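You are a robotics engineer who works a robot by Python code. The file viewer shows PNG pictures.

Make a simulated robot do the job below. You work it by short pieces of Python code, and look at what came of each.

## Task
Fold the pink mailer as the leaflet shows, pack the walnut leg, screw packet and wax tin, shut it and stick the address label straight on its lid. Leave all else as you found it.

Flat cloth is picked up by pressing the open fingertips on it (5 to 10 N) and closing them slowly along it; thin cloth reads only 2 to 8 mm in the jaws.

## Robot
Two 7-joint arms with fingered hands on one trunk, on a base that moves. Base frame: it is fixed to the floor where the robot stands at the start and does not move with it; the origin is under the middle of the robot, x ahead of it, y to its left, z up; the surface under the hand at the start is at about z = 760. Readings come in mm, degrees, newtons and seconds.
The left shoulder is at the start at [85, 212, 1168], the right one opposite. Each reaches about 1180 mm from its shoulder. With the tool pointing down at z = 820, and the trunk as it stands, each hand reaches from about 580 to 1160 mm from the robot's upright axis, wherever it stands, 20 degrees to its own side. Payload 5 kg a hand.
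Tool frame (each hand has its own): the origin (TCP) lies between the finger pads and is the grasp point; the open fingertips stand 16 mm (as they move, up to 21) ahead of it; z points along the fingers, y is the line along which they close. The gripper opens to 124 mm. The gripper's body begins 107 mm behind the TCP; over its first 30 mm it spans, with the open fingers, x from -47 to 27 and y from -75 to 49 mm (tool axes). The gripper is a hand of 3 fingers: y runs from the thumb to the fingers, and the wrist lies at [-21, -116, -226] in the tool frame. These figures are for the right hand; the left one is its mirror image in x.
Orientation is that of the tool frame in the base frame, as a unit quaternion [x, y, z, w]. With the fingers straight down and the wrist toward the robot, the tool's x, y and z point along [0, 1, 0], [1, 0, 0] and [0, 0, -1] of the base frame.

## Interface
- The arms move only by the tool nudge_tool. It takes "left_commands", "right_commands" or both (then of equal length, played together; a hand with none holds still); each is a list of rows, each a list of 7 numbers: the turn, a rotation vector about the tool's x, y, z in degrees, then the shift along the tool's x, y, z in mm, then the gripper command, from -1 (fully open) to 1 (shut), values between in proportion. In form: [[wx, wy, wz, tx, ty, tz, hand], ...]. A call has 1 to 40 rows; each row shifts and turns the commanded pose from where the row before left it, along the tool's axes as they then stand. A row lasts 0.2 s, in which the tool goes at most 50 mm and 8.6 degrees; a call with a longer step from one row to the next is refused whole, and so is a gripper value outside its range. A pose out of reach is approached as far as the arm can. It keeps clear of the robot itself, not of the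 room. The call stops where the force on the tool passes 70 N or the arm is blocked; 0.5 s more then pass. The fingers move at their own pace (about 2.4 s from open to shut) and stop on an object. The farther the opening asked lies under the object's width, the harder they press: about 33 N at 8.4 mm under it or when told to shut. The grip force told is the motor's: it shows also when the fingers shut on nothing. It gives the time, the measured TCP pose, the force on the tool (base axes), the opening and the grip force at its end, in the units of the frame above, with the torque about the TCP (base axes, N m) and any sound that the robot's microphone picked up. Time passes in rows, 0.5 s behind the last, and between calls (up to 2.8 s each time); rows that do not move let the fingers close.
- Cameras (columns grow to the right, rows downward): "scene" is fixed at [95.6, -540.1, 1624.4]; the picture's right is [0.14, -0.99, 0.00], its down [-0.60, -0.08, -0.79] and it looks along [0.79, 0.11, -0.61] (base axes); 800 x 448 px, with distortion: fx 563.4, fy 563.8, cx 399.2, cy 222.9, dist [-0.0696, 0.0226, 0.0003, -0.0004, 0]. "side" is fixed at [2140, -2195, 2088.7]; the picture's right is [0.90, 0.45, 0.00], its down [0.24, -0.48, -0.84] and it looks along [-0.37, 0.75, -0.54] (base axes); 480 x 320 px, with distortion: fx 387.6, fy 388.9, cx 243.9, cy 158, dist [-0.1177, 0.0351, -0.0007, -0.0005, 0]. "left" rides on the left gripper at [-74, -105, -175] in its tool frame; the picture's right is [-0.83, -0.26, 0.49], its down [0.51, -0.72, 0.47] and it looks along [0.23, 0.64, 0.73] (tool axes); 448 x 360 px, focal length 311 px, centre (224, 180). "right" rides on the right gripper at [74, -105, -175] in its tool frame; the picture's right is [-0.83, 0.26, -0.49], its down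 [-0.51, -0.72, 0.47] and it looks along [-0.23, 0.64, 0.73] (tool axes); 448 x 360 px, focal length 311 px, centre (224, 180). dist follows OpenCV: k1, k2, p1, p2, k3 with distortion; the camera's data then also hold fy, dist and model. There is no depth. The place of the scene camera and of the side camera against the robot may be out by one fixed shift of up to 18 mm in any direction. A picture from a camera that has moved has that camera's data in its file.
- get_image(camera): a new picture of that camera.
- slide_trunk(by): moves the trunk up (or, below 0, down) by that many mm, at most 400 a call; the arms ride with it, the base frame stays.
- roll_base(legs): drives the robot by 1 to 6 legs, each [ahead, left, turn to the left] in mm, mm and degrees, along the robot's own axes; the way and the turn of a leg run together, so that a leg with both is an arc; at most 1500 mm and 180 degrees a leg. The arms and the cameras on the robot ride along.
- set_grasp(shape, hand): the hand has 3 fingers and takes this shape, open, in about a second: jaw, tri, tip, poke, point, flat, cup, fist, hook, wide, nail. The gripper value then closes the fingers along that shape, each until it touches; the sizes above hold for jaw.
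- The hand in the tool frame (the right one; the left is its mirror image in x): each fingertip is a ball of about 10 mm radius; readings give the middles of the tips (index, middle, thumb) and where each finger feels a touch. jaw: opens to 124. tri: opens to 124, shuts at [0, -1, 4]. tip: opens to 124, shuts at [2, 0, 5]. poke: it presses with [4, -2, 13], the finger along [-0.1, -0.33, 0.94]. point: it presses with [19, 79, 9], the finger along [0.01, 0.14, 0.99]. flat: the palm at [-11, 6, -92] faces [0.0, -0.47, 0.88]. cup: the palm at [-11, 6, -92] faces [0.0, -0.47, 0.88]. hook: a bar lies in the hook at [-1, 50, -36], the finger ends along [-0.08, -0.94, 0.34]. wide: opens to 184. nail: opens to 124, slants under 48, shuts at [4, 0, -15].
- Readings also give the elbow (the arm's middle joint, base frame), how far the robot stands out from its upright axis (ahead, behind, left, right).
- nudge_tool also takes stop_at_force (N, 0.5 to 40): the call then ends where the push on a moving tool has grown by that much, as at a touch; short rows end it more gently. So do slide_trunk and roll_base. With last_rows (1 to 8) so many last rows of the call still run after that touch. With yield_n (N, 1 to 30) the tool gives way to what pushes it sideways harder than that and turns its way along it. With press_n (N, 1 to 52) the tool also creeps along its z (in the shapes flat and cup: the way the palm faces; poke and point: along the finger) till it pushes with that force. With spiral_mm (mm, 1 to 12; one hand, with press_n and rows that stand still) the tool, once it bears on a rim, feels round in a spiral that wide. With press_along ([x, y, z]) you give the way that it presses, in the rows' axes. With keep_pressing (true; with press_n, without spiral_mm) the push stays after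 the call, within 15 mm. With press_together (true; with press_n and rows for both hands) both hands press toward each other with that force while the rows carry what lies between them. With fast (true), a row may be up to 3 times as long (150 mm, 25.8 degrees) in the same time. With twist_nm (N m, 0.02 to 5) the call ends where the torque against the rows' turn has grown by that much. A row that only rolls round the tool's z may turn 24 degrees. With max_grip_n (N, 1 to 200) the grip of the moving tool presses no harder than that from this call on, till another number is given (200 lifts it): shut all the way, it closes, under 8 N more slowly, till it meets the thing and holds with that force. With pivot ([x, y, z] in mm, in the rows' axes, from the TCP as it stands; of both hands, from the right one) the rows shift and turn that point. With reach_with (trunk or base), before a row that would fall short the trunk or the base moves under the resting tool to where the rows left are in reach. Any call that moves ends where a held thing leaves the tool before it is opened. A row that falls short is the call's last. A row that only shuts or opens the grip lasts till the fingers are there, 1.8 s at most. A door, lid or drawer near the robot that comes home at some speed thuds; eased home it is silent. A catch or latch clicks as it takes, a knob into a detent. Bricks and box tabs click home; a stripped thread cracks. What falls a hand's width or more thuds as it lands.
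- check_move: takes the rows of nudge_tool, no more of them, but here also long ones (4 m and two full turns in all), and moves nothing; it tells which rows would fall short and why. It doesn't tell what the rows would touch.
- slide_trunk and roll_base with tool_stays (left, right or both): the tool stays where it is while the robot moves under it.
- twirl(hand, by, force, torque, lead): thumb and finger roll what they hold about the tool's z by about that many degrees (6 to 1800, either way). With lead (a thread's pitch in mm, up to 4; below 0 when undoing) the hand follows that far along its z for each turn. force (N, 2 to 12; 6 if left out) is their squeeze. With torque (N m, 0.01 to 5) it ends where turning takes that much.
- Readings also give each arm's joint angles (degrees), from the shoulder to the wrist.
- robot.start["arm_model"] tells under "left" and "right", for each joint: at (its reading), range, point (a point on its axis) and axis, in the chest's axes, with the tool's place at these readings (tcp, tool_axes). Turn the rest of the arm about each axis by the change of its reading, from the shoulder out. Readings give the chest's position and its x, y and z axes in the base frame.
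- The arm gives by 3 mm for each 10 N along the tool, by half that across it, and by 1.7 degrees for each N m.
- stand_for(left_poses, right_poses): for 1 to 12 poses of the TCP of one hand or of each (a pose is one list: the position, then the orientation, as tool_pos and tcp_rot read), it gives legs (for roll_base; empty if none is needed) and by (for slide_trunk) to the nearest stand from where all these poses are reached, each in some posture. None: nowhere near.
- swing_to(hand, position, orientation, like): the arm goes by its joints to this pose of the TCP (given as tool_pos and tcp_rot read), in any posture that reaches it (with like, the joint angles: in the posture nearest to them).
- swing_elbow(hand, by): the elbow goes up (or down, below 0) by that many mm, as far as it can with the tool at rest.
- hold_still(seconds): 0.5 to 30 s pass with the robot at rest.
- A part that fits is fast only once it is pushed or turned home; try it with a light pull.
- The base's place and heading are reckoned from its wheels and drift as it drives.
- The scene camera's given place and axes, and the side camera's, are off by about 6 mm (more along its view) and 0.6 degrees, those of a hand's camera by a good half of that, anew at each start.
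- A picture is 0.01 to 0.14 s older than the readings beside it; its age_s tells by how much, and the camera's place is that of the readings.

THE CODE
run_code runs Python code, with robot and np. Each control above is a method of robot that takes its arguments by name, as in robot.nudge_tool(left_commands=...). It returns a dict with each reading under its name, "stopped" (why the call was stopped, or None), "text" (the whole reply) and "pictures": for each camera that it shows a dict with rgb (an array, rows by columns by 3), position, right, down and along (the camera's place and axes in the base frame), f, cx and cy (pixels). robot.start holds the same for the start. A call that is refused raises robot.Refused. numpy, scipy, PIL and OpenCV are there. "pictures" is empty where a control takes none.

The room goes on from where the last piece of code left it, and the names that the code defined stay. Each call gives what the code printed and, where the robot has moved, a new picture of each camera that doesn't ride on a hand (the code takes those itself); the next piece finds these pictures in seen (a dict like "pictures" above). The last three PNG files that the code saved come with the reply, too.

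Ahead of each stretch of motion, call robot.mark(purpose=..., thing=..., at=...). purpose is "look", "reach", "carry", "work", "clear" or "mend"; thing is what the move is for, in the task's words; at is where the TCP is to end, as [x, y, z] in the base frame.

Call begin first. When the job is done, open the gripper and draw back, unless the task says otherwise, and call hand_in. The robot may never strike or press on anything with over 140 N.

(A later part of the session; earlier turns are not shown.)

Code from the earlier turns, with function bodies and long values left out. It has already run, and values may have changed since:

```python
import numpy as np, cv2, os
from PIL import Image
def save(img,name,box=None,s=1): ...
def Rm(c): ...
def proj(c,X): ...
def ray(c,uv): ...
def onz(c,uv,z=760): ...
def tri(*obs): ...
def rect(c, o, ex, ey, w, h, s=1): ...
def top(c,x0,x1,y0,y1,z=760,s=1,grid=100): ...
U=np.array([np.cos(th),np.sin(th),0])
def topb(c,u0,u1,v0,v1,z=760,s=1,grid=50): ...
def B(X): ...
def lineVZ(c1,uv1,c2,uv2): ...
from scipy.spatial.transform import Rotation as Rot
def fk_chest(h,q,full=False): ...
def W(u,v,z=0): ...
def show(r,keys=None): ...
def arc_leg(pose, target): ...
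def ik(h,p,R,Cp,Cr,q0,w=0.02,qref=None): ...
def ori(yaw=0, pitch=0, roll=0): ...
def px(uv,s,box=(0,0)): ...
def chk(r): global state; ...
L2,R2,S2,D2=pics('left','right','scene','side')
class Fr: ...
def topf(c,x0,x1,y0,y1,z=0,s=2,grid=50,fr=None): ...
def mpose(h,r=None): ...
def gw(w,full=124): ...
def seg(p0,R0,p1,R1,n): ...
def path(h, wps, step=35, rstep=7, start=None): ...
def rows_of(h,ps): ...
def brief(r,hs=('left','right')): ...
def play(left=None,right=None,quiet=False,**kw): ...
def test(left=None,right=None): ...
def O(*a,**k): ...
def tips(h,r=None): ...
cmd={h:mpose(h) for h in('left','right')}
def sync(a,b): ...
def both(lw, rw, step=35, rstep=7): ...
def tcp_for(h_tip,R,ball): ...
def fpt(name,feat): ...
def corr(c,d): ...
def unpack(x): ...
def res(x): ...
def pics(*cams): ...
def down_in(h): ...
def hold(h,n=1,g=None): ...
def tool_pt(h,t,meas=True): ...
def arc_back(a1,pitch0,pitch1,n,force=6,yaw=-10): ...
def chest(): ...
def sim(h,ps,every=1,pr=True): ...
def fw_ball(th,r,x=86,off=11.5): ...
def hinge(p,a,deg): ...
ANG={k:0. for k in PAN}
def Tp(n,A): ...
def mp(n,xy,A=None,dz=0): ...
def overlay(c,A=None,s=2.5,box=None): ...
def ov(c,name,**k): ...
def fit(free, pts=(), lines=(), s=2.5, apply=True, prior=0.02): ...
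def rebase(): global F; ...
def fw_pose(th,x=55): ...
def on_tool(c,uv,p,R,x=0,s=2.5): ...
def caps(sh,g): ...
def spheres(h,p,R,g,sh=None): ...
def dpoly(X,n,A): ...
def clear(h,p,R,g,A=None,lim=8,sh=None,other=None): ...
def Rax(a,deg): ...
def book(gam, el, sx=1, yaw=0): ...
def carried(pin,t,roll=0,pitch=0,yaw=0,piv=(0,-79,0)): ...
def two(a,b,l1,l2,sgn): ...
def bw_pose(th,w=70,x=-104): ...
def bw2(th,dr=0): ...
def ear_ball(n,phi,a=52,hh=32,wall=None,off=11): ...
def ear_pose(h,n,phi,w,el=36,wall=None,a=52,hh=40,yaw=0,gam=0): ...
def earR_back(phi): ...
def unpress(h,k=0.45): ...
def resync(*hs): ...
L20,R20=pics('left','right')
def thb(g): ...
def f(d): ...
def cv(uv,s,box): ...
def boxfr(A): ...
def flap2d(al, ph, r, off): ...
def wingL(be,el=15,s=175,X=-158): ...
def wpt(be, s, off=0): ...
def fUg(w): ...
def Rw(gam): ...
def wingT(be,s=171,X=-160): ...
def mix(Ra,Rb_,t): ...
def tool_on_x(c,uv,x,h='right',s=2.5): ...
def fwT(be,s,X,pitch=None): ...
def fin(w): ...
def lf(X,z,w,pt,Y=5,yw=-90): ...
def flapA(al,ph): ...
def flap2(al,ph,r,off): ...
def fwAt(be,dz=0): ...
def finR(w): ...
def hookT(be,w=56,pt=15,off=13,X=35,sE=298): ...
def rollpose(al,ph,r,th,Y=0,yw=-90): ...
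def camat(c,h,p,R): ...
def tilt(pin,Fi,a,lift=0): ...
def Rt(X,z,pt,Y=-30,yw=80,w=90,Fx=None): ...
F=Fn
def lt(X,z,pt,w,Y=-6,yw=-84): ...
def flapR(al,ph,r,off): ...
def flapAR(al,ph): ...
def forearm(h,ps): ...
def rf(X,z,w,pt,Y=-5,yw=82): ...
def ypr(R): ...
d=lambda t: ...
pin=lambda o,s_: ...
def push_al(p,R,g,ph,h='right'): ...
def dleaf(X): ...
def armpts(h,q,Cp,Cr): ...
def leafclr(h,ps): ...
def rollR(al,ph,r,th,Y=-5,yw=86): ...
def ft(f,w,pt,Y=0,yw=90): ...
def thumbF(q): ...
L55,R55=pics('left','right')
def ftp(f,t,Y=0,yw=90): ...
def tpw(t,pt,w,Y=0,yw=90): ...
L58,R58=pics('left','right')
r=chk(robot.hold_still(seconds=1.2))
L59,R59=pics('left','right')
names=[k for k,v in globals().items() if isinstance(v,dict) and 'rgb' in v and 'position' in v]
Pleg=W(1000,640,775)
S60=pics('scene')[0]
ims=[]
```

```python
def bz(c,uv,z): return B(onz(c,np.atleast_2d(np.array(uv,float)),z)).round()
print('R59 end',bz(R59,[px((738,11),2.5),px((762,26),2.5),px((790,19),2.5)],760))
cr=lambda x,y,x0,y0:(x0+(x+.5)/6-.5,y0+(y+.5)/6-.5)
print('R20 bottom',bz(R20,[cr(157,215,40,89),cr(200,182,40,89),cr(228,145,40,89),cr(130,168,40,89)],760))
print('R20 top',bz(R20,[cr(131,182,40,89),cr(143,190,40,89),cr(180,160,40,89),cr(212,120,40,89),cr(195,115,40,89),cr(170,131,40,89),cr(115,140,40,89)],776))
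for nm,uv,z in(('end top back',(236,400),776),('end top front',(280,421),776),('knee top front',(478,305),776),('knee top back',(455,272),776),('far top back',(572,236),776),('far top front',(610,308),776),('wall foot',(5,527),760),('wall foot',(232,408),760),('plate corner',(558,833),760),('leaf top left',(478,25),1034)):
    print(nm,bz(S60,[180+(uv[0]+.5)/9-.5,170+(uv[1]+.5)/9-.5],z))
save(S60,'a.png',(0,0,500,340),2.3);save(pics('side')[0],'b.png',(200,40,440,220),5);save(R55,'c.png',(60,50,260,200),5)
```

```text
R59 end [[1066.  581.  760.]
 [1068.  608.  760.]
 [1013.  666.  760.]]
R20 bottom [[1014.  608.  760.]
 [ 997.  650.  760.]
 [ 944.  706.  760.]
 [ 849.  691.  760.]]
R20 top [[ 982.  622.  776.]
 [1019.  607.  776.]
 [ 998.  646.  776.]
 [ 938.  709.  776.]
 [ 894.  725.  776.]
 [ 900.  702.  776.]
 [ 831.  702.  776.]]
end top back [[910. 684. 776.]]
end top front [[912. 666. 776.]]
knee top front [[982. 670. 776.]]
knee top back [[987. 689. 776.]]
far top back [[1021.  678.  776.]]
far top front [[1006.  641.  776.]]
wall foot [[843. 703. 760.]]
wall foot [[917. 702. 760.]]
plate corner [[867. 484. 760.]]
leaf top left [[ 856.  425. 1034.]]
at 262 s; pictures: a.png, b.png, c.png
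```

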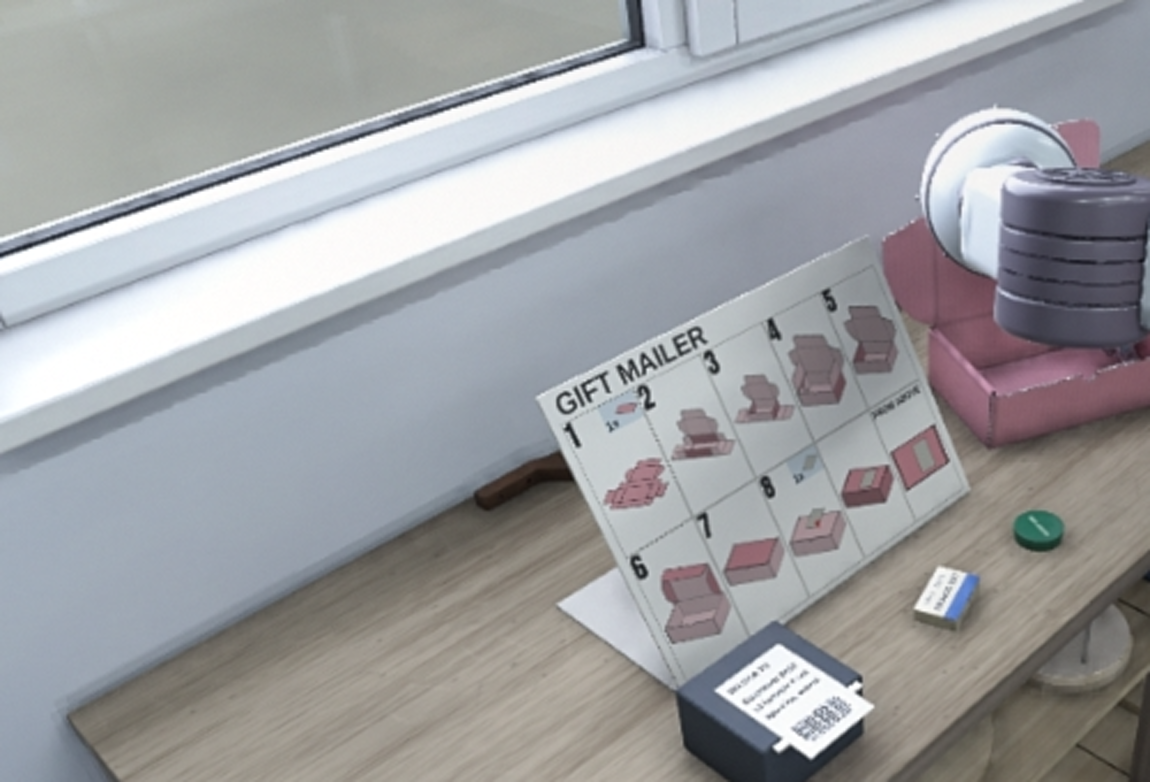

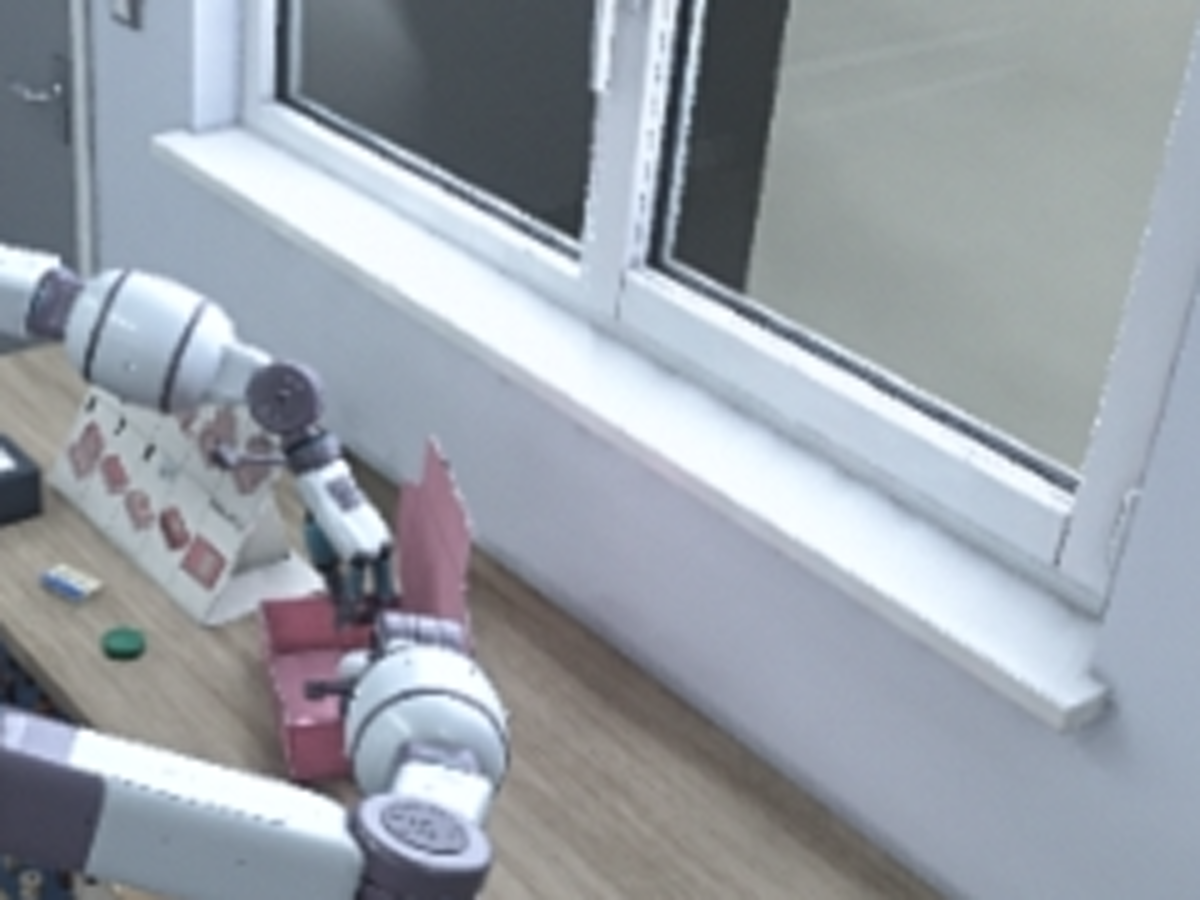

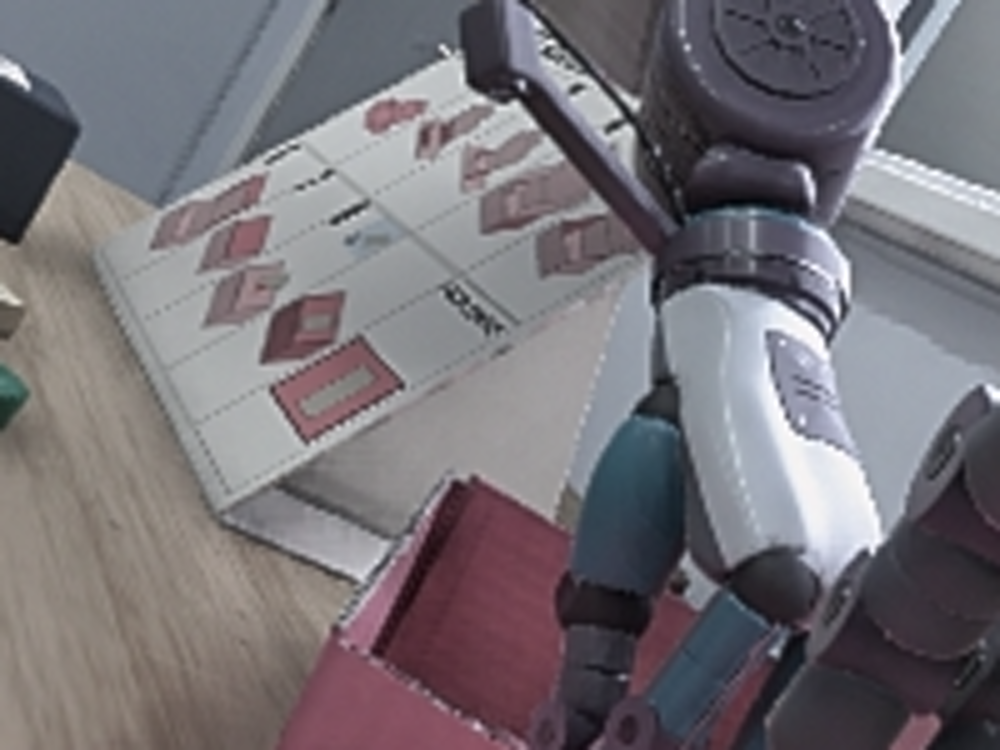

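```python
pts=[(R59,'base',(126,-80),(284,512)),(R59,'oR',(202,-80),(373,342)),(R59,'oR',(202,80),(937,664)),(R59,'fw',(123,-154),(357,322)),(R59,'base',(-119,-78),(519,126)),(R59,'fw',(0,-144),(497,118))]
pts+=[(L58,'fw',(123,-154),(966,283)),(L58,'bw',(123,156),(527,333)),(L58,'lid',(115,310),(207,58)),(L58,'wR',(181,278),(375,3))]
fit(['x','y','yaw','fw','bw','lid','oR'],pts)
F_old=F;Fb=boxfr(ANG);print(B(Fb.o),Fb.ang)
F1=Fr(W(1590,290,762),np.degrees(np.arctan2(U[1],U[0])))
n=9;Rm=[];Lt=[];Fs=[]
pr_,Rr_=Fb.l(cmd['right'][0]),Fb.R.T@cmd['right'][1];pl_,Rl_=Fb.l(cmd['left'][0]),Fb.R.T@cmd['left'][1]
sm=lambda t:t*t*(3-2*t)
for i in range(1,n+1):
    t=sm(i/n);Ft=Fr(Fb.o+(F1.o-Fb.o)*t,Fb.ang+(F1.ang-Fb.ang)*t);Fs.append(Ft)
    Rm.append((Ft.w(pr_),Ft.R@Rr_,1))
Rend=F1.R@ori(0,22);wl=[(Fb.w((-15,-20,190)),mix(cmd['left'][1],Rend,0.3),gw(20)),(F1.w((-25,15,285)),mix(cmd['left'][1],Rend,0.75),gw(50)),(F1.w((-10,70,314)),Rend,gw(50))]
Lt=path('left',wl,step=35,rstep=7.5);print(len(Lt))
A0=dict(ANG);A0.update(x=0,y=0,yaw=0)
for i,q in enumerate(Lt):
    F=Fs[min(i,n-1)];print(F.l(q[0]).round(),clear('left',*q,A0,25,other=('right',*Rm[min(i,n-1)])))
F=F_old
print(forearm('right',Rm),forearm('left',Lt),leafclr('left',Lt));test(Lt,Rm);_=sim('right',Rm,4);_=sim('left',Lt,4)
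```

```text
{'x': -5.2, 'y': -4.1, 'yaw': 1.6, 'fw': 84.5, 'bw': 78.9, 'lid': 5.3, 'oR': 89.1} res [ 0.4 -2.1  1.4  0.3 -3.3  0.3  0.3  0.8 -1.   0.7  0.4 -0.1  3.8 -0.5
  0.4 -1.6  4.9  1.4  0.3  3.7]
[1513.73480864  345.92327342  762.        ] -56.60394277976057
12
[-17.  -6. 138.] {}
[-26.  -7. 155.] {}
[-40.  -6. 172.] {}
[-55.  -2. 190.] {}
[-53.   5. 209.] {}
[-51.  12. 228.] {}
[-46.  17. 247.] {}
[-37.  18. 266.] {}
[-25.  15. 285.] {}
[-20.  33. 295.] {}
[-15.  52. 304.] {'index/tuck': 23, 'middle/tuck': 21}
[-10.  70. 314.] {'index/tuck': 17, 'middle/tuck': 17}
[181, 181, 181, 180, 179, 178, 178, 178, 178] [298, 312, 326, 340, 353, 362, 373, 384, 396, 400, 404, 408] [114, 135, 154, 163, 188, 213, 239, 265, 287, 287, 288, 289]
check(12 rows): every row is in reach
left fingertips at the last pose, as now bent (base frame): [[1534.0, -547.0, 1072.0], [1516.0, -529.0, 1072.0], [1524.0, -542.0, 1075.0]]
right fingertips at the last pose, as now bent (base frame): [[1588.0, -681.0, 785.0], [1600.0, -659.0, 787.0], [1611.0, -687.0, 785.0]]
0 [104, 38, -92, 99, 84, -41, -12] 0.0 elbow [678.0, -67.0, 331.0] wrist [252.0, 21.0, 247.0]
4 [102, 41, -88, 94, 100, -48, -40] 0.0 elbow [702.0, -76.0, 322.0] wrist [290.0, 69.0, 247.0]
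8 [101, 42, -85, 90, 108, -56, -56] 0.0 elbow [709.0, -79.0, 317.0] wrist [311.0, 102.0, 247.0]
0 [127, 50, -110, 97, 114, -39, -35] 0.0 elbow [-270.0, -490.0, 468.0] wrist [-125.0, -86.0, 356.0]
4 [136, 55, -114, 113, 74, -33, 24] 0.0 elbow [-283.0, -537.0, 509.0] wrist [-70.0, -161.0, 413.0]
8 [134, 49, -103, 125, 43, -63, 75] 0.0 elbow [-264.0, -489.0, 515.0] wrist [65.0, -197.0, 467.0]
11 [134, 40, -101, 118, 39, -79, 91] 0.0 elbow [-229.0, -424.0, 526.0] wrist [112.0, -145.0, 480.0]
at 264 s; pictures: scene, side
```

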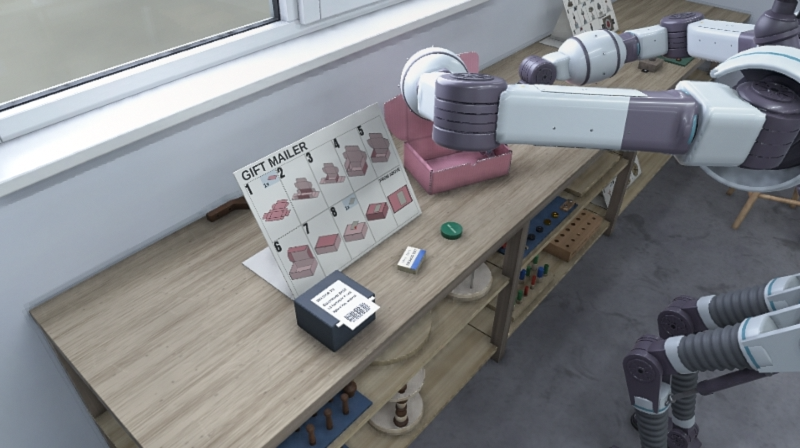

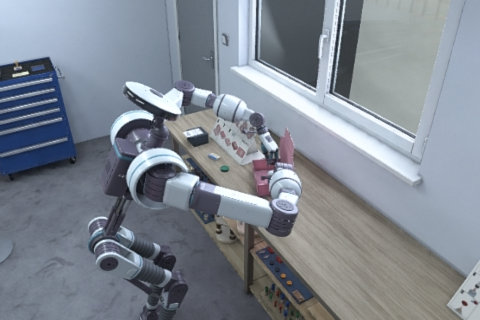

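```python
print([(j['range']) for j in robot.start['arm_model']['left']['joints']] if 'joints' in robot.start['arm_model']['left'] else robot.start['arm_model']['left'].keys())
def tuckP(lam,a,s=52,L=(88,75.5),b0=85):
    T=np.array(L)+154*np.array([np.cos(np.radians(b0+lam)),np.sin(np.radians(b0+lam))]);return T+s*np.array([-np.sin(np.radians(a)),np.cos(np.radians(a))])
def tuckpose(lam,a,pt,g=1,X=-10,s=52,yw=0,Fx=None):
    Fx=Fx or F;P=tuckP(lam,a,s);R=Fx.R@ori(yw,pt);return (Fx.w((X,P[0],P[1]))-R@np.array([0,0,4.]),R,g)
arcs=[(0,-5,22),(4,1,30),(8,8,38),(8,14,46),(8,21,54),(8,30,61),(8,42,67),(8,56,72),(8,72,76),(8,88,79),(8,102,81),(8,114,82)]
TA=[tuckpose(*a,Fx=F1) for a in arcs]
F=F1
_=sim('left',Lt+TA,3);print(forearm('left',Lt+TA)[12:]);test(Lt+TA,Rm)
for q,a in zip(TA,arcs):
    A=dict(A0);A.update(bw=83,lid=2+a[0],tuck=a[1]+5-a[0]);print(a,F.l(q[0]).round(),{k:v for k,v in clear('left',*q,A,25,other=('right',*Rm[-1])).items()})
F=F_old
```

```text
dict_keys(['at', 'range', 'point', 'axis', 'slides', 'tcp', 'tool_axes'])
0 [127, 50, -110, 97, 114, -39, -35] 0.0 elbow [-526.0, -267.0, 468.0] wrist [-220.0, 34.0, 356.0]
3 [136, 55, -116, 109, 90, -30, 3] 0.0 elbow [-555.0, -302.0, 509.0] wrist [-223.0, -31.0, 399.0]
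6 [134, 54, -107, 120, 53, -46, 54] 0.0 elbow [-549.0, -295.0, 505.0] wrist [-154.0, -106.0, 440.0]
9 [134, 46, -102, 123, 41, -68, 81] 0.0 elbow [-502.0, -254.0, 518.0] wrist [-76.0, -141.0, 471.0]
12 [131, 39, -102, 114, 36, -75, 91] 0.0 elbow [-451.0, -217.0, 509.0] wrist [-31.0, -87.0, 450.0]
15 [126, 40, -108, 125, 2, -88, 104] 0.0 elbow [-458.0, -217.0, 470.0] wrist [-31.0, -178.0, 356.0]
18 [120, 37, -117, 125, -27, -100, 110] 0.0 elbow [-438.0, -205.0, 426.0] wrist [-31.0, -211.0, 251.0]
21 [115, 33, -124, 120, -44, -109, 113] 0.0 elbow [-413.0, -195.0, 384.0] wrist [-31.0, -219.0, 161.0]
23 [113, 32, -125, 116, -48, -111, 115] 0.0 elbow [-403.0, -193.0, 367.0] wrist [-31.0, -211.0, 126.0]
[382, 357, 329, 297, 261, 226, 193, 161, 131, 103, 82, 67]
check(24 rows): every row is in reach
left fingertips at the last pose, as now bent (base frame): [[1512.0, -582.0, 970.0], [1493.0, -567.0, 975.0], [1501.0, -579.0, 971.0]]
right fingertips at the last pose, as now bent (base frame): [[1588.0, -681.0, 785.0], [1600.0, -659.0, 787.0], [1611.0, -687.0, 785.0]]
(0, -5, 22) [-10. 104. 284.] {'index/tuck': -8, 'middle/tuck': -8, 'thumb/tuck': -3}
(4, 1, 30) [-10.  88. 285.] {'index/tuck': -8, 'middle/tuck': -8, 'thumb/tuck': -3}
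(8, 8, 38) [-10.  70. 284.] {'index/tuck': -8, 'middle/tuck': -8, 'thumb/tuck': -3}
(8, 14, 46) [-10.  64. 283.] {'index/tuck': -8, 'middle/tuck': -8, 'thumb/tuck': -3}
(8, 21, 54) [-10.  58. 280.] {'index/tuck': -8, 'middle/tuck': -8, 'thumb/tuck': -3}
(8, 30, 61) [-10.  50. 276.] {'index/tuck': -8, 'middle/tuck': -8, 'thumb/tuck': -3}
(8, 42, 67) [-10.  41. 269.] {'index/tuck': -8, 'middle/tuck': -8, 'thumb/tuck': -3}
(8, 56, 72) [-10.  33. 260.] {'index/tuck': -6, 'middle/tuck': -6, 'thumb/tuck': -2}
(8, 72, 76) [-10.  27. 246.] {'index/tuck': -3, 'middle/tuck': -3, 'thumb/tuck': -2}
(8, 88, 79) [-10.  24. 232.] {'index/tuck': -1, 'middle/tuck': -1, 'thumb/tuck': -3}
(8, 102, 81) [-10.  25. 219.] {'index/tuck': -2, 'middle/tuck': -2, 'thumb/tuck': -7}
(8, 114, 82) [-10.  28. 209.] {'index/tuck': -3, 'middle/tuck': -3, 'thumb/tuck': -9}
at 264 s; pictures: scene, side
```

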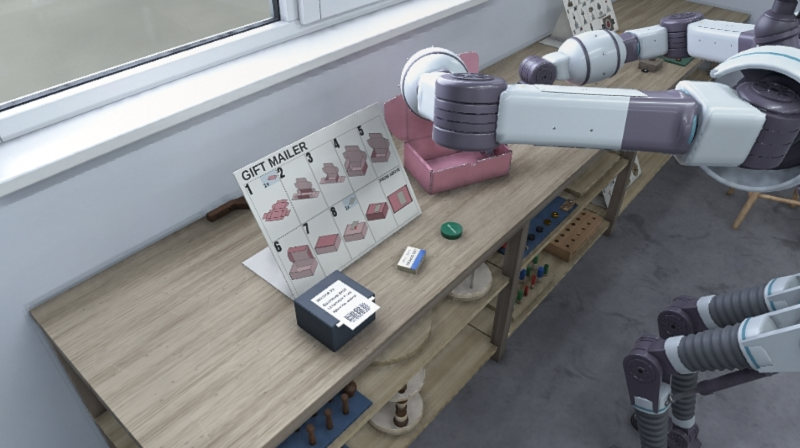

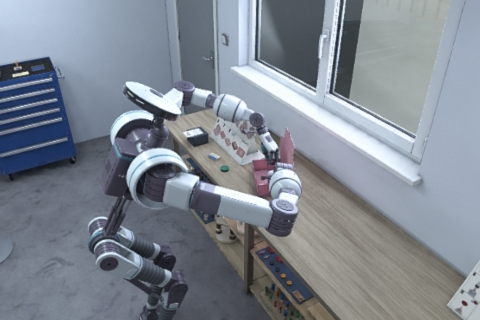

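```python
Ry=lambda a:Rot.from_euler('y',a,degrees=True).as_matrix()
print((ori(0,22)@Ry(-25))[:,2].round(2))
def tuckpose(lam,a,pt,g=1,X=10,s=52,ro=-25,Fx=None):
    Fx=Fx or F;P=tuckP(lam,a,s);R=Fx.R@ori(0,pt)@Ry(ro);return (Fx.w((X,P[0],P[1]))-R@np.array([3.,0,4.]),R,g)
Rend=F1.R@ori(0,22)@Ry(-25)
wl=[(Fb.w((-10,-22,195)),mix(cmd['left'][1],Rend,0.3),gw(20)),(F1.w((-15,15,285)),mix(cmd['left'][1],Rend,0.75),gw(50)),(F1.w((0,68,314)),Rend,gw(50))]
Lt=path('left',wl,step=35,rstep=7.5);print(len(Lt))
for i,q in enumerate(Lt):
    F=Fs[min(i,n-1)];print(F.l(q[0]).round(),clear('left',*q,A0,25,other=('right',*Rm[min(i,n-1)])),end=';')
TA=[tuckpose(*a,Fx=F1) for a in arcs]
F=F1
_=sim('left',Lt+TA,3);print(forearm('left',Lt+TA)[12:],leafclr('left',Lt+TA))
for q,a in zip(TA,arcs):
    A=dict(A0);A.update(bw=83,lid=2+a[0],tuck=a[1]+5-a[0]);print(a,F.l(q[0]).round(),{k:v for k,v in clear('left',*q,A,25,other=('right',*Rm[-1])).items()})
F=F_old
```

```text
[ 0.42  0.34 -0.84]
12
[-16.  -6. 139.] {};[-24.  -8. 158.] {};[-36.  -8. 176.] {};[-50.  -5. 195.] {};[-48.   3. 213.] {};[-44.  11. 231.] {};[-38.  16. 249.] {};[-29.  18. 267.] {};[-15.  15. 285.] {};[-10.  33. 295.] {};[ -5.  50. 304.] {'middle/tuck': 19};[ -0.  68. 314.] {'index/tuck': 22, 'middle/tuck': 11};0 [126, 50, -108, 96, 117, -40, -38] 0.0 elbow [-527.0, -268.0, 461.0] wrist [-225.0, 38.0, 354.0]
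3 [133, 56, -114, 106, 107, -29, -12] 0.0 elbow [-563.0, -308.0, 494.0] wrist [-246.0, -16.0, 392.0]
6 [133, 58, -108, 117, 64, -29, 48] 0.0 elbow [-570.0, -315.0, 491.0] wrist [-200.0, -82.0, 421.0]
9 [126, 55, -96, 123, 40, -46, 84] 0.0 elbow [-553.0, -293.0, 467.0] wrist [-145.0, -122.0, 445.0]
12 [121, 48, -94, 115, 31, -53, 98] 0.0 elbow [-510.0, -252.0, 445.0] wrist [-104.0, -76.0, 423.0]
15 [109, 51, -92, 125, -9, -59, 110] 0.0 elbow [-529.0, -274.0, 377.0] wrist [-104.0, -157.0, 336.0]
18 [99, 50, -94, 124, -45, -64, 118] 0.0 elbow [-527.0, -287.0, 321.0] wrist [-104.0, -184.0, 240.0]
21 [94, 48, -98, 119, -66, -70, 124] 0.0 elbow [-516.0, -293.0, 282.0] wrist [-104.0, -191.0, 156.0]
23 [92, 47, -99, 115, -71, -72, 127] 0.0 elbow [-507.0, -291.0, 269.0] wrist [-104.0, -182.0, 121.0]
[345, 319, 290, 260, 229, 200, 172, 146, 121, 97, 77, 63] [107, 122, 140, 154, 174, 196, 218, 241, 265, 265, 266, 268, 242, 252, 259, 255, 248, 241, 233, 225, 216, 206, 196, 187]
(0, -5, 22) [ 11. 104. 285.] {'index/tuck': -8, 'middle/tuck': -8, 'thumb/tuck': -2}
(4, 1, 30) [ 11.  87. 286.] {'index/tuck': -9, 'middle/tuck': -9, 'thumb/tuck': -2}
(8, 8, 38) [ 11.  70. 285.] {'index/tuck': -9, 'middle/tuck': -9, 'thumb/tuck': -2}
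(8, 14, 46) [ 11.  64. 283.] {'index/tuck': -9, 'middle/tuck': -10, 'thumb/tuck': -2}
(8, 21, 54) [ 11.  57. 281.] {'index/tuck': -10, 'middle/tuck': -10, 'thumb/tuck': -3}
(8, 30, 61) [ 11.  50. 277.] {'index/tuck': -9, 'middle/tuck': -9, 'thumb/tuck': -2}
(8, 42, 67) [ 11.  41. 270.] {'index/tuck': -7, 'middle/tuck': -8, 'thumb/tuck': -2}
(8, 56, 72) [ 11.  32. 260.] {'index/tuck': -5, 'middle/tuck': -5, 'thumb/tuck': -2}
(8, 72, 76) [ 11.  26. 247.] {'index/tuck': -2, 'middle/tuck': -2, 'thumb/tuck': -2}
(8, 88, 79) [ 11.  23. 232.] {'index/tuck': 0, 'middle/tuck': -2, 'thumb/tuck': -3}
(8, 102, 81) [ 11.  24. 219.] {'index/tuck': 0, 'middle/tuck': -4, 'thumb/tuck': -7}
(8, 114, 82) [ 11.  28. 209.] {'index/tuck': 0, 'middle/tuck': -6, 'thumb/tuck': -9}
at 264 s; pictures: none, as the robot has not moved
```

```python
print(robot.start['arm_model']['left']['range'])
robot.mark(purpose='carry',thing='pink mailer',at=list(map(float,Rm[-1][0])))
r=play(Lt,Rm)
F=F1;ANG.update(x=0,y=0,yaw=0,bw=83,lid=2,oR=90)
L61,R61,S61=pics('left','right','scene')
ov(R61,'a.png',s=2.5);ov(L61,'b.png',s=2.5);ov(S61,'c.png',s=4,box=(370,30,640,230))
```

```text
[[-66.0, 170.0], [-23.0, 147.0], [-147.0, 147.0], [2.0, 144.0], [-164.0, 164.0], [-115.0, 115.0], [-172.0, 172.0]]
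>> right_touch: [[8.7, 5.5, 4.0], [-16.1, 7.0, 0.5], [2.4, -4.1, 3.2]]
left pos [ 59.5  39.2 311.6] cmd [ 58.3  39.8 314. ] rot err 0.2 F [ 0.6  0.4 -0.8] w 46.6 gf 0.1 q [127, 51, -97, 120, 33, -54, 101]
right pos [203.2  31.3  25.1] cmd [204.4  31.3  26.7] rot err 0.3 F [ 0.1  0.6 -0.5] w 10.4 gf 30.2 q [101, 42, -86, 90, 109, -55, -57]
Traceback (most recent call last):
  File "code157", line 5, in <module>
    L61,R61,S61=pics('left','right','scene')
                ~~~~^^^^^^^^^^^^^^^^^^^^^^^^
  File "code14", line 33, in pics
    return [corr(c,cal[n]) if n in cal else c for n,c in zip(cams,_pics(*cams))]
            ~~~~^^^^^^^^^^
  File "code14", line 14, in corr
    R=Rm(c).T;c2=dict(c);R2_=R@Rot.from_rotvec(np.radians(d[3:])).as_matrix()
      ~~^^^
TypeError: 'list' object is not callable
at 268 s; pictures: scene, side
```

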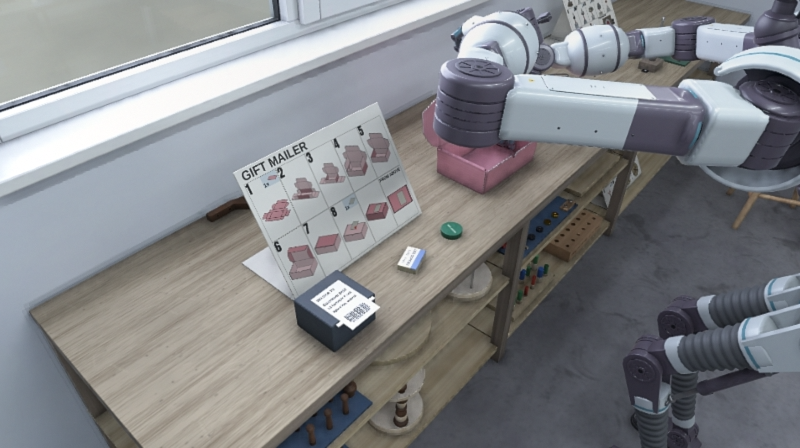

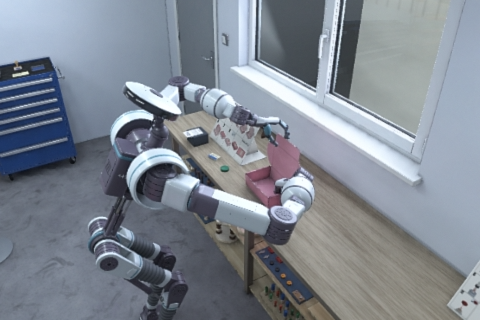

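```python
Rmv=Rm
def Rm(c): return np.array([c['right'],c['down'],c['along']],float)
L61,R61,S61=pics('left','right','scene')
ov(R61,'a.png',s=2.5);ov(L61,'b.png',s=2.5);ov(S61,'c.png',s=4,box=(370,30,640,230))
```

```text
at 268 s; pictures: a.png, b.png, c.png
```

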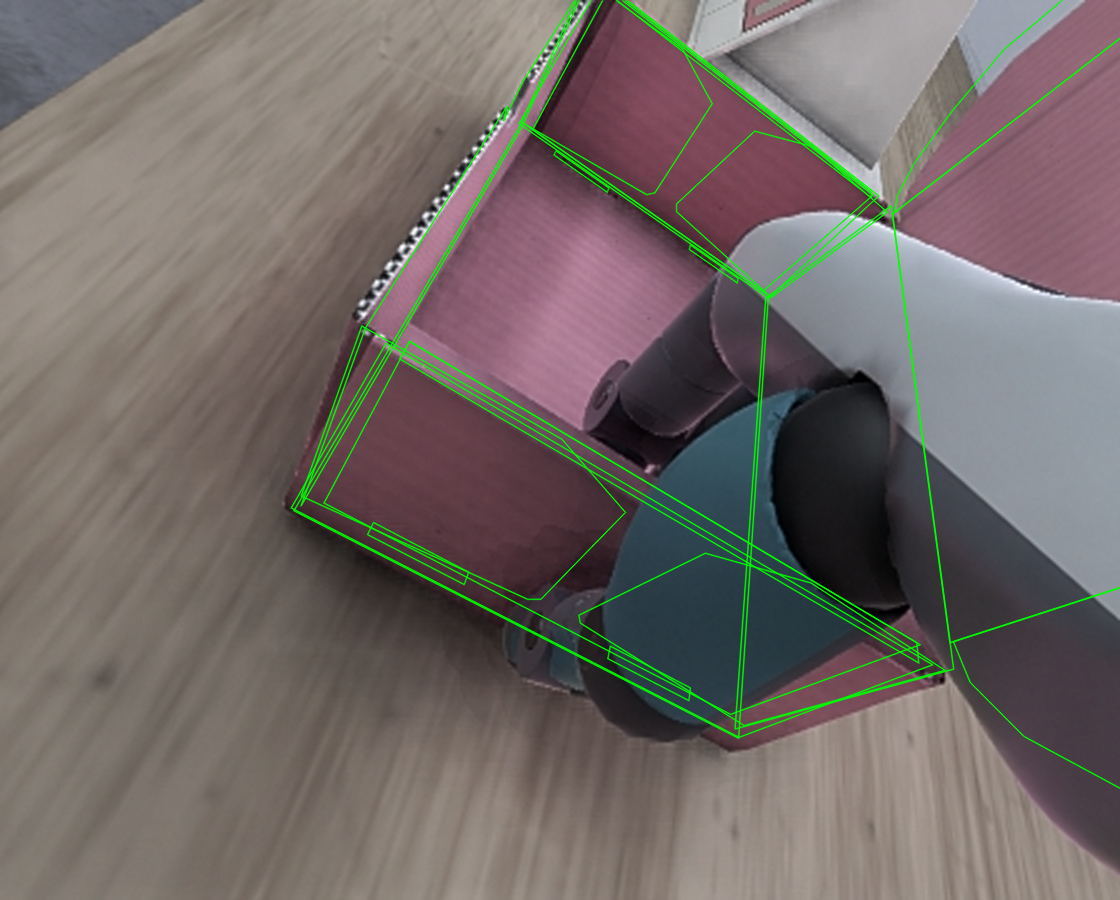

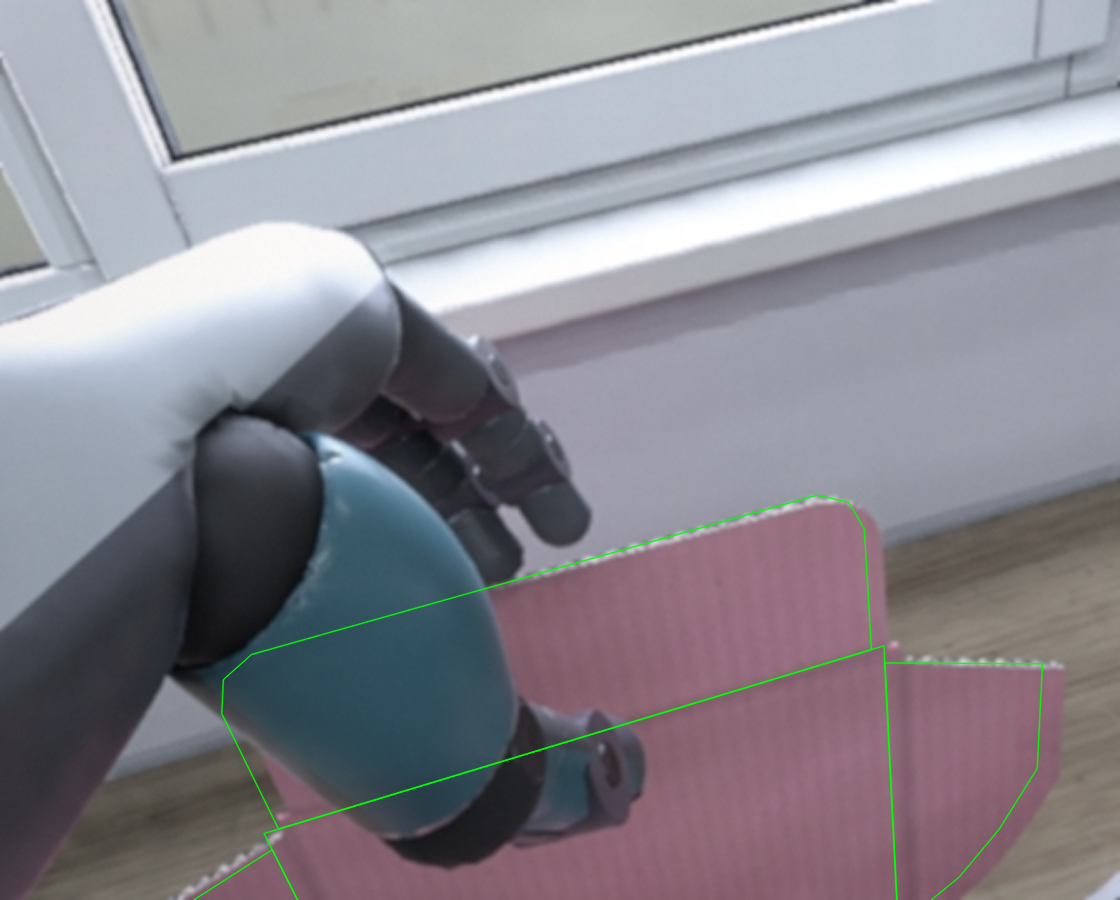

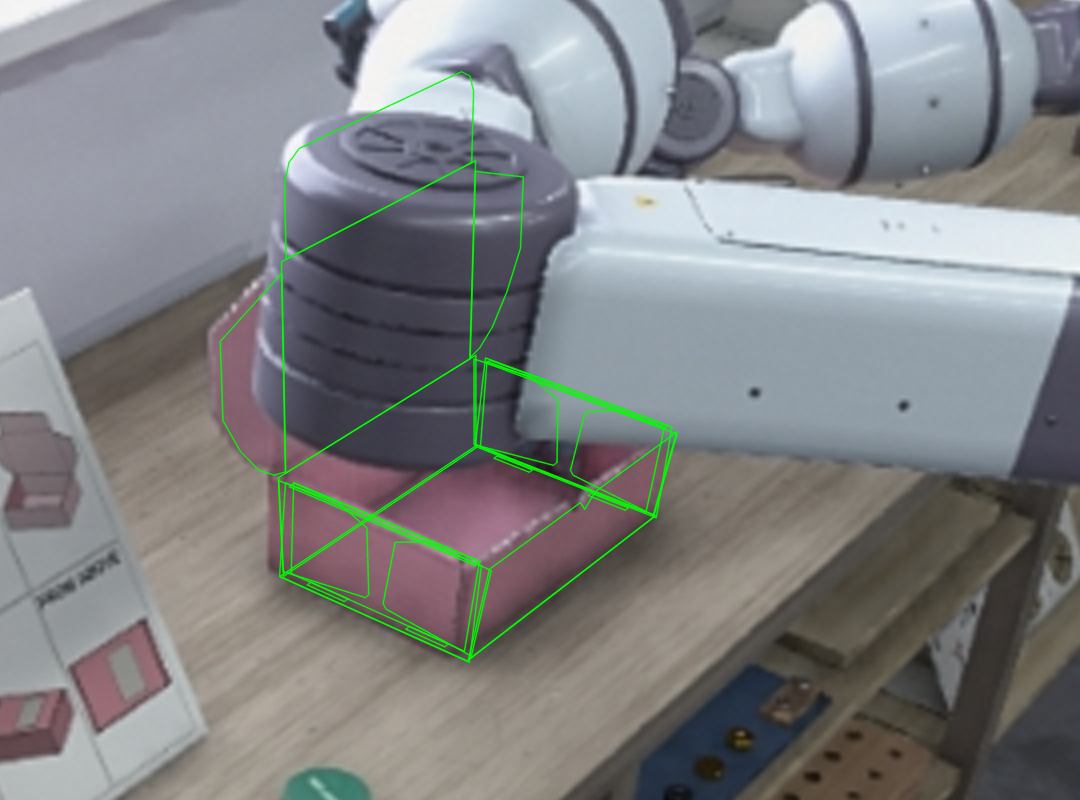

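```python
sc=lambda x,y:cv((x,y),4,(370,30,640,230))
pts=[(R61,'base',(126,-80),(284,506)),(R61,'base',(126,80),(731,751)),(R61,'oR',(202,80),(938,684)),(R61,'fw',(123,-154),(357,320)),(R61,'base',(-119,-78),(534,130)),
(L61,'lid',(115,310),(900,643)),(L61,'lid',(-115,310),(278,818)),(L61,'wR',(181,278),(1063,665)),(L61,'tuck',(94,380),(838,497)),(S61,'base',(-126,-80),sc(458,655)),(S61,'base',(-126,80),sc(268,568)),(S61,'wL',(-181,278),sc(207,333))]
fit(['x','y','yaw','bw','lid'],pts);rebase()
Lh_=mp('bw',(0,156))[0];Tt=mp('lid',(0,310))[0];print(Lh_.round(1),Tt.round(1),mp('tuck',(0,380)).round(1),B(F.o),F.ang)
b0=np.degrees(np.arctan2(Tt[2]-Lh_[2],Tt[1]-Lh_[1]));print(b0)
```

```text
{'x': 2.4, 'y': 2.3, 'yaw': -1.9, 'bw': 80.1, 'lid': 6.7} res [ 0.3 -0.6  1.6  0.1 -3.6 -2.2  0.7  0.7 -1.3  2.7  0.5  1.2  1.7 -0.9
 -0.6  0.5  0.2 -0.3  0.4  0.6  1.9  0.3  2.   0.4]
[ 0.1 91.3 75. ] [2.000e-01 9.990e+01 2.287e+02] [[2.000e-01 1.039e+02 2.986e+02]] [1592.35838701  292.32544975  762.        ] -34.394587418848985
86.77308228609758
at 268 s; pictures: none, as the robot has not moved
```

```python
def tuckP(lam,a,s=52,L=(90,75.3),b0=86.3):
    T=np.array(L)+154*np.array([np.cos(np.radians(b0+lam)),np.sin(np.radians(b0+lam))]);return T+s*np.array([-np.sin(np.radians(a)),np.cos(np.radians(a))])
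q0=tuckpose(0,-3.5,22,s=50)
R_=q0[1]
ps=[(F.w((5,90,308)),R_,gw(44)),(F.w((9,100,294)),R_,gw(34)),(q0[0],R_,1)]+[(q0[0],R_,1)]*1
robot.mark(purpose='reach',thing='mailer lid tuck',at=list(map(float,q0[0])))
r=play(ps,None,max_grip_n=30);print(r['left_fingertips'],tips('left').round())
L62,R62=pics('left','right');ov(L62,'b.png',s=2.5)
```

```text
>> right_touch: [[10.1, 4.0, 3.4], [-15.2, 6.2, 1.0], [2.1, -3.3, 2.3]]
left pos [ 11.5 101.7 282.5] cmd [ 11.  101.2 283.4] rot err 0.2 F [ 0.8 -0.3 -0.5] w 22.4 gf 0.1 q [124, 47, -98, 114, 31, -49, 100]
right pos [124.6  -0.5  25. ] cmd [125.7  -1.1  26.7] rot err 0.3 F [0.3 0.7 0.3] w 10.5 gf 30.2 q [101, 42, -87, 90, 109, -55, -57]
[[-8.6, 19.0, 4.6], [16.4, 22.1, 4.9], [0.1, -23.1, 3.8]] [[ 21. 120. 289.]
 [ -1. 126. 280.]
 [ 13.  82. 271.]]
at 269 s; pictures: scene, side, b.png
```

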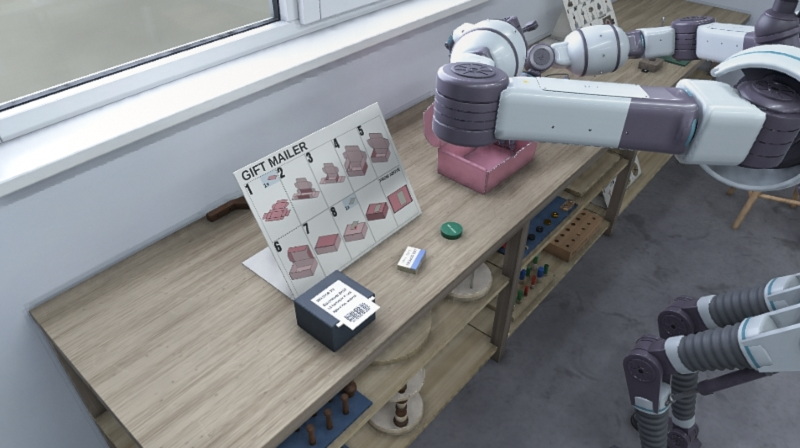

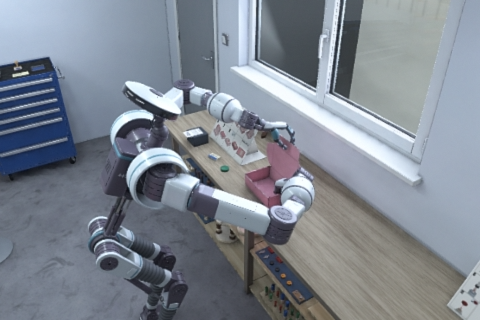

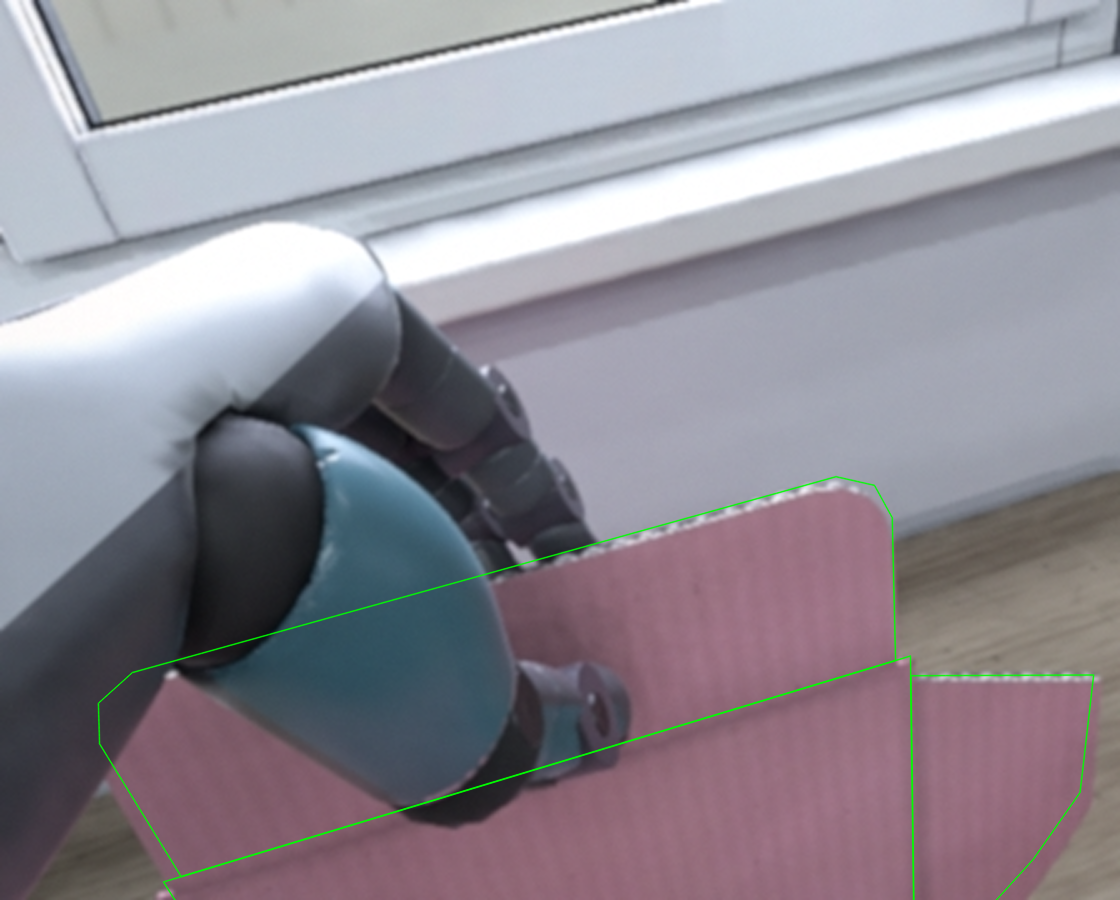

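```python
arcs=[(3,1,30),(6,7,38),(7,14,46),(7,21,54),(7,30,61),(7,42,67),(6,56,72),(6,72,76),(6,88,79),(6,102,81),(6,114,82)]
TA=[tuckpose(*a,s=50) for a in arcs]
robot.mark(purpose='work',thing='mailer lid tuck',at=list(map(float,TA[-1][0])))
r=play(hold('left',4)+TA[:6],None,max_grip_n=30);print(r['left_fingertips'],tips('left').round(),r['left_ft_torque'])
L63,R63,S63=pics('left','right','scene');ANG.update(lid=13,tuck=39);ov(L63,'b.png',s=2.5);ov(R63,'a.png',s=2.5)
```

```text
>> left_touch: [[-9.2, 1.3, 2.2], [14.4, -2.1, -0.6], [-0.1, -5.2, 5.6]]
>> right_touch: [[9.4, 5.9, 3.7], [-15.4, 5.4, 0.6], [1.8, -3.6, 2.9]]
left pos [ 11.5  41.5 265.6] cmd [ 11.   43.2 268.1] rot err 0.7 F [ 1.8 -0.7  1.6] w 0.1 gf 29.8 q [101, 50, -95, 123, -45, -63, 120]
right pos [124.2  -0.6  25. ] cmd [125.7  -1.1  26.7] rot err 0.3 F [-2.4  0.4  0.7] w 10.5 gf 30.3 q [102, 42, -86, 90, 109, -55, -57]
[[-8.8, 6.6, 5.9], [16.2, 4.6, 2.6], [-1.2, -11.4, 2.4]] [[ 22.  46. 271.]
 [ -2.  52. 266.]
 [ 14.  39. 254.]] [-0.24, 0.1, 0.02]
at 272 s; pictures: scene, side, b.png, a.png
```

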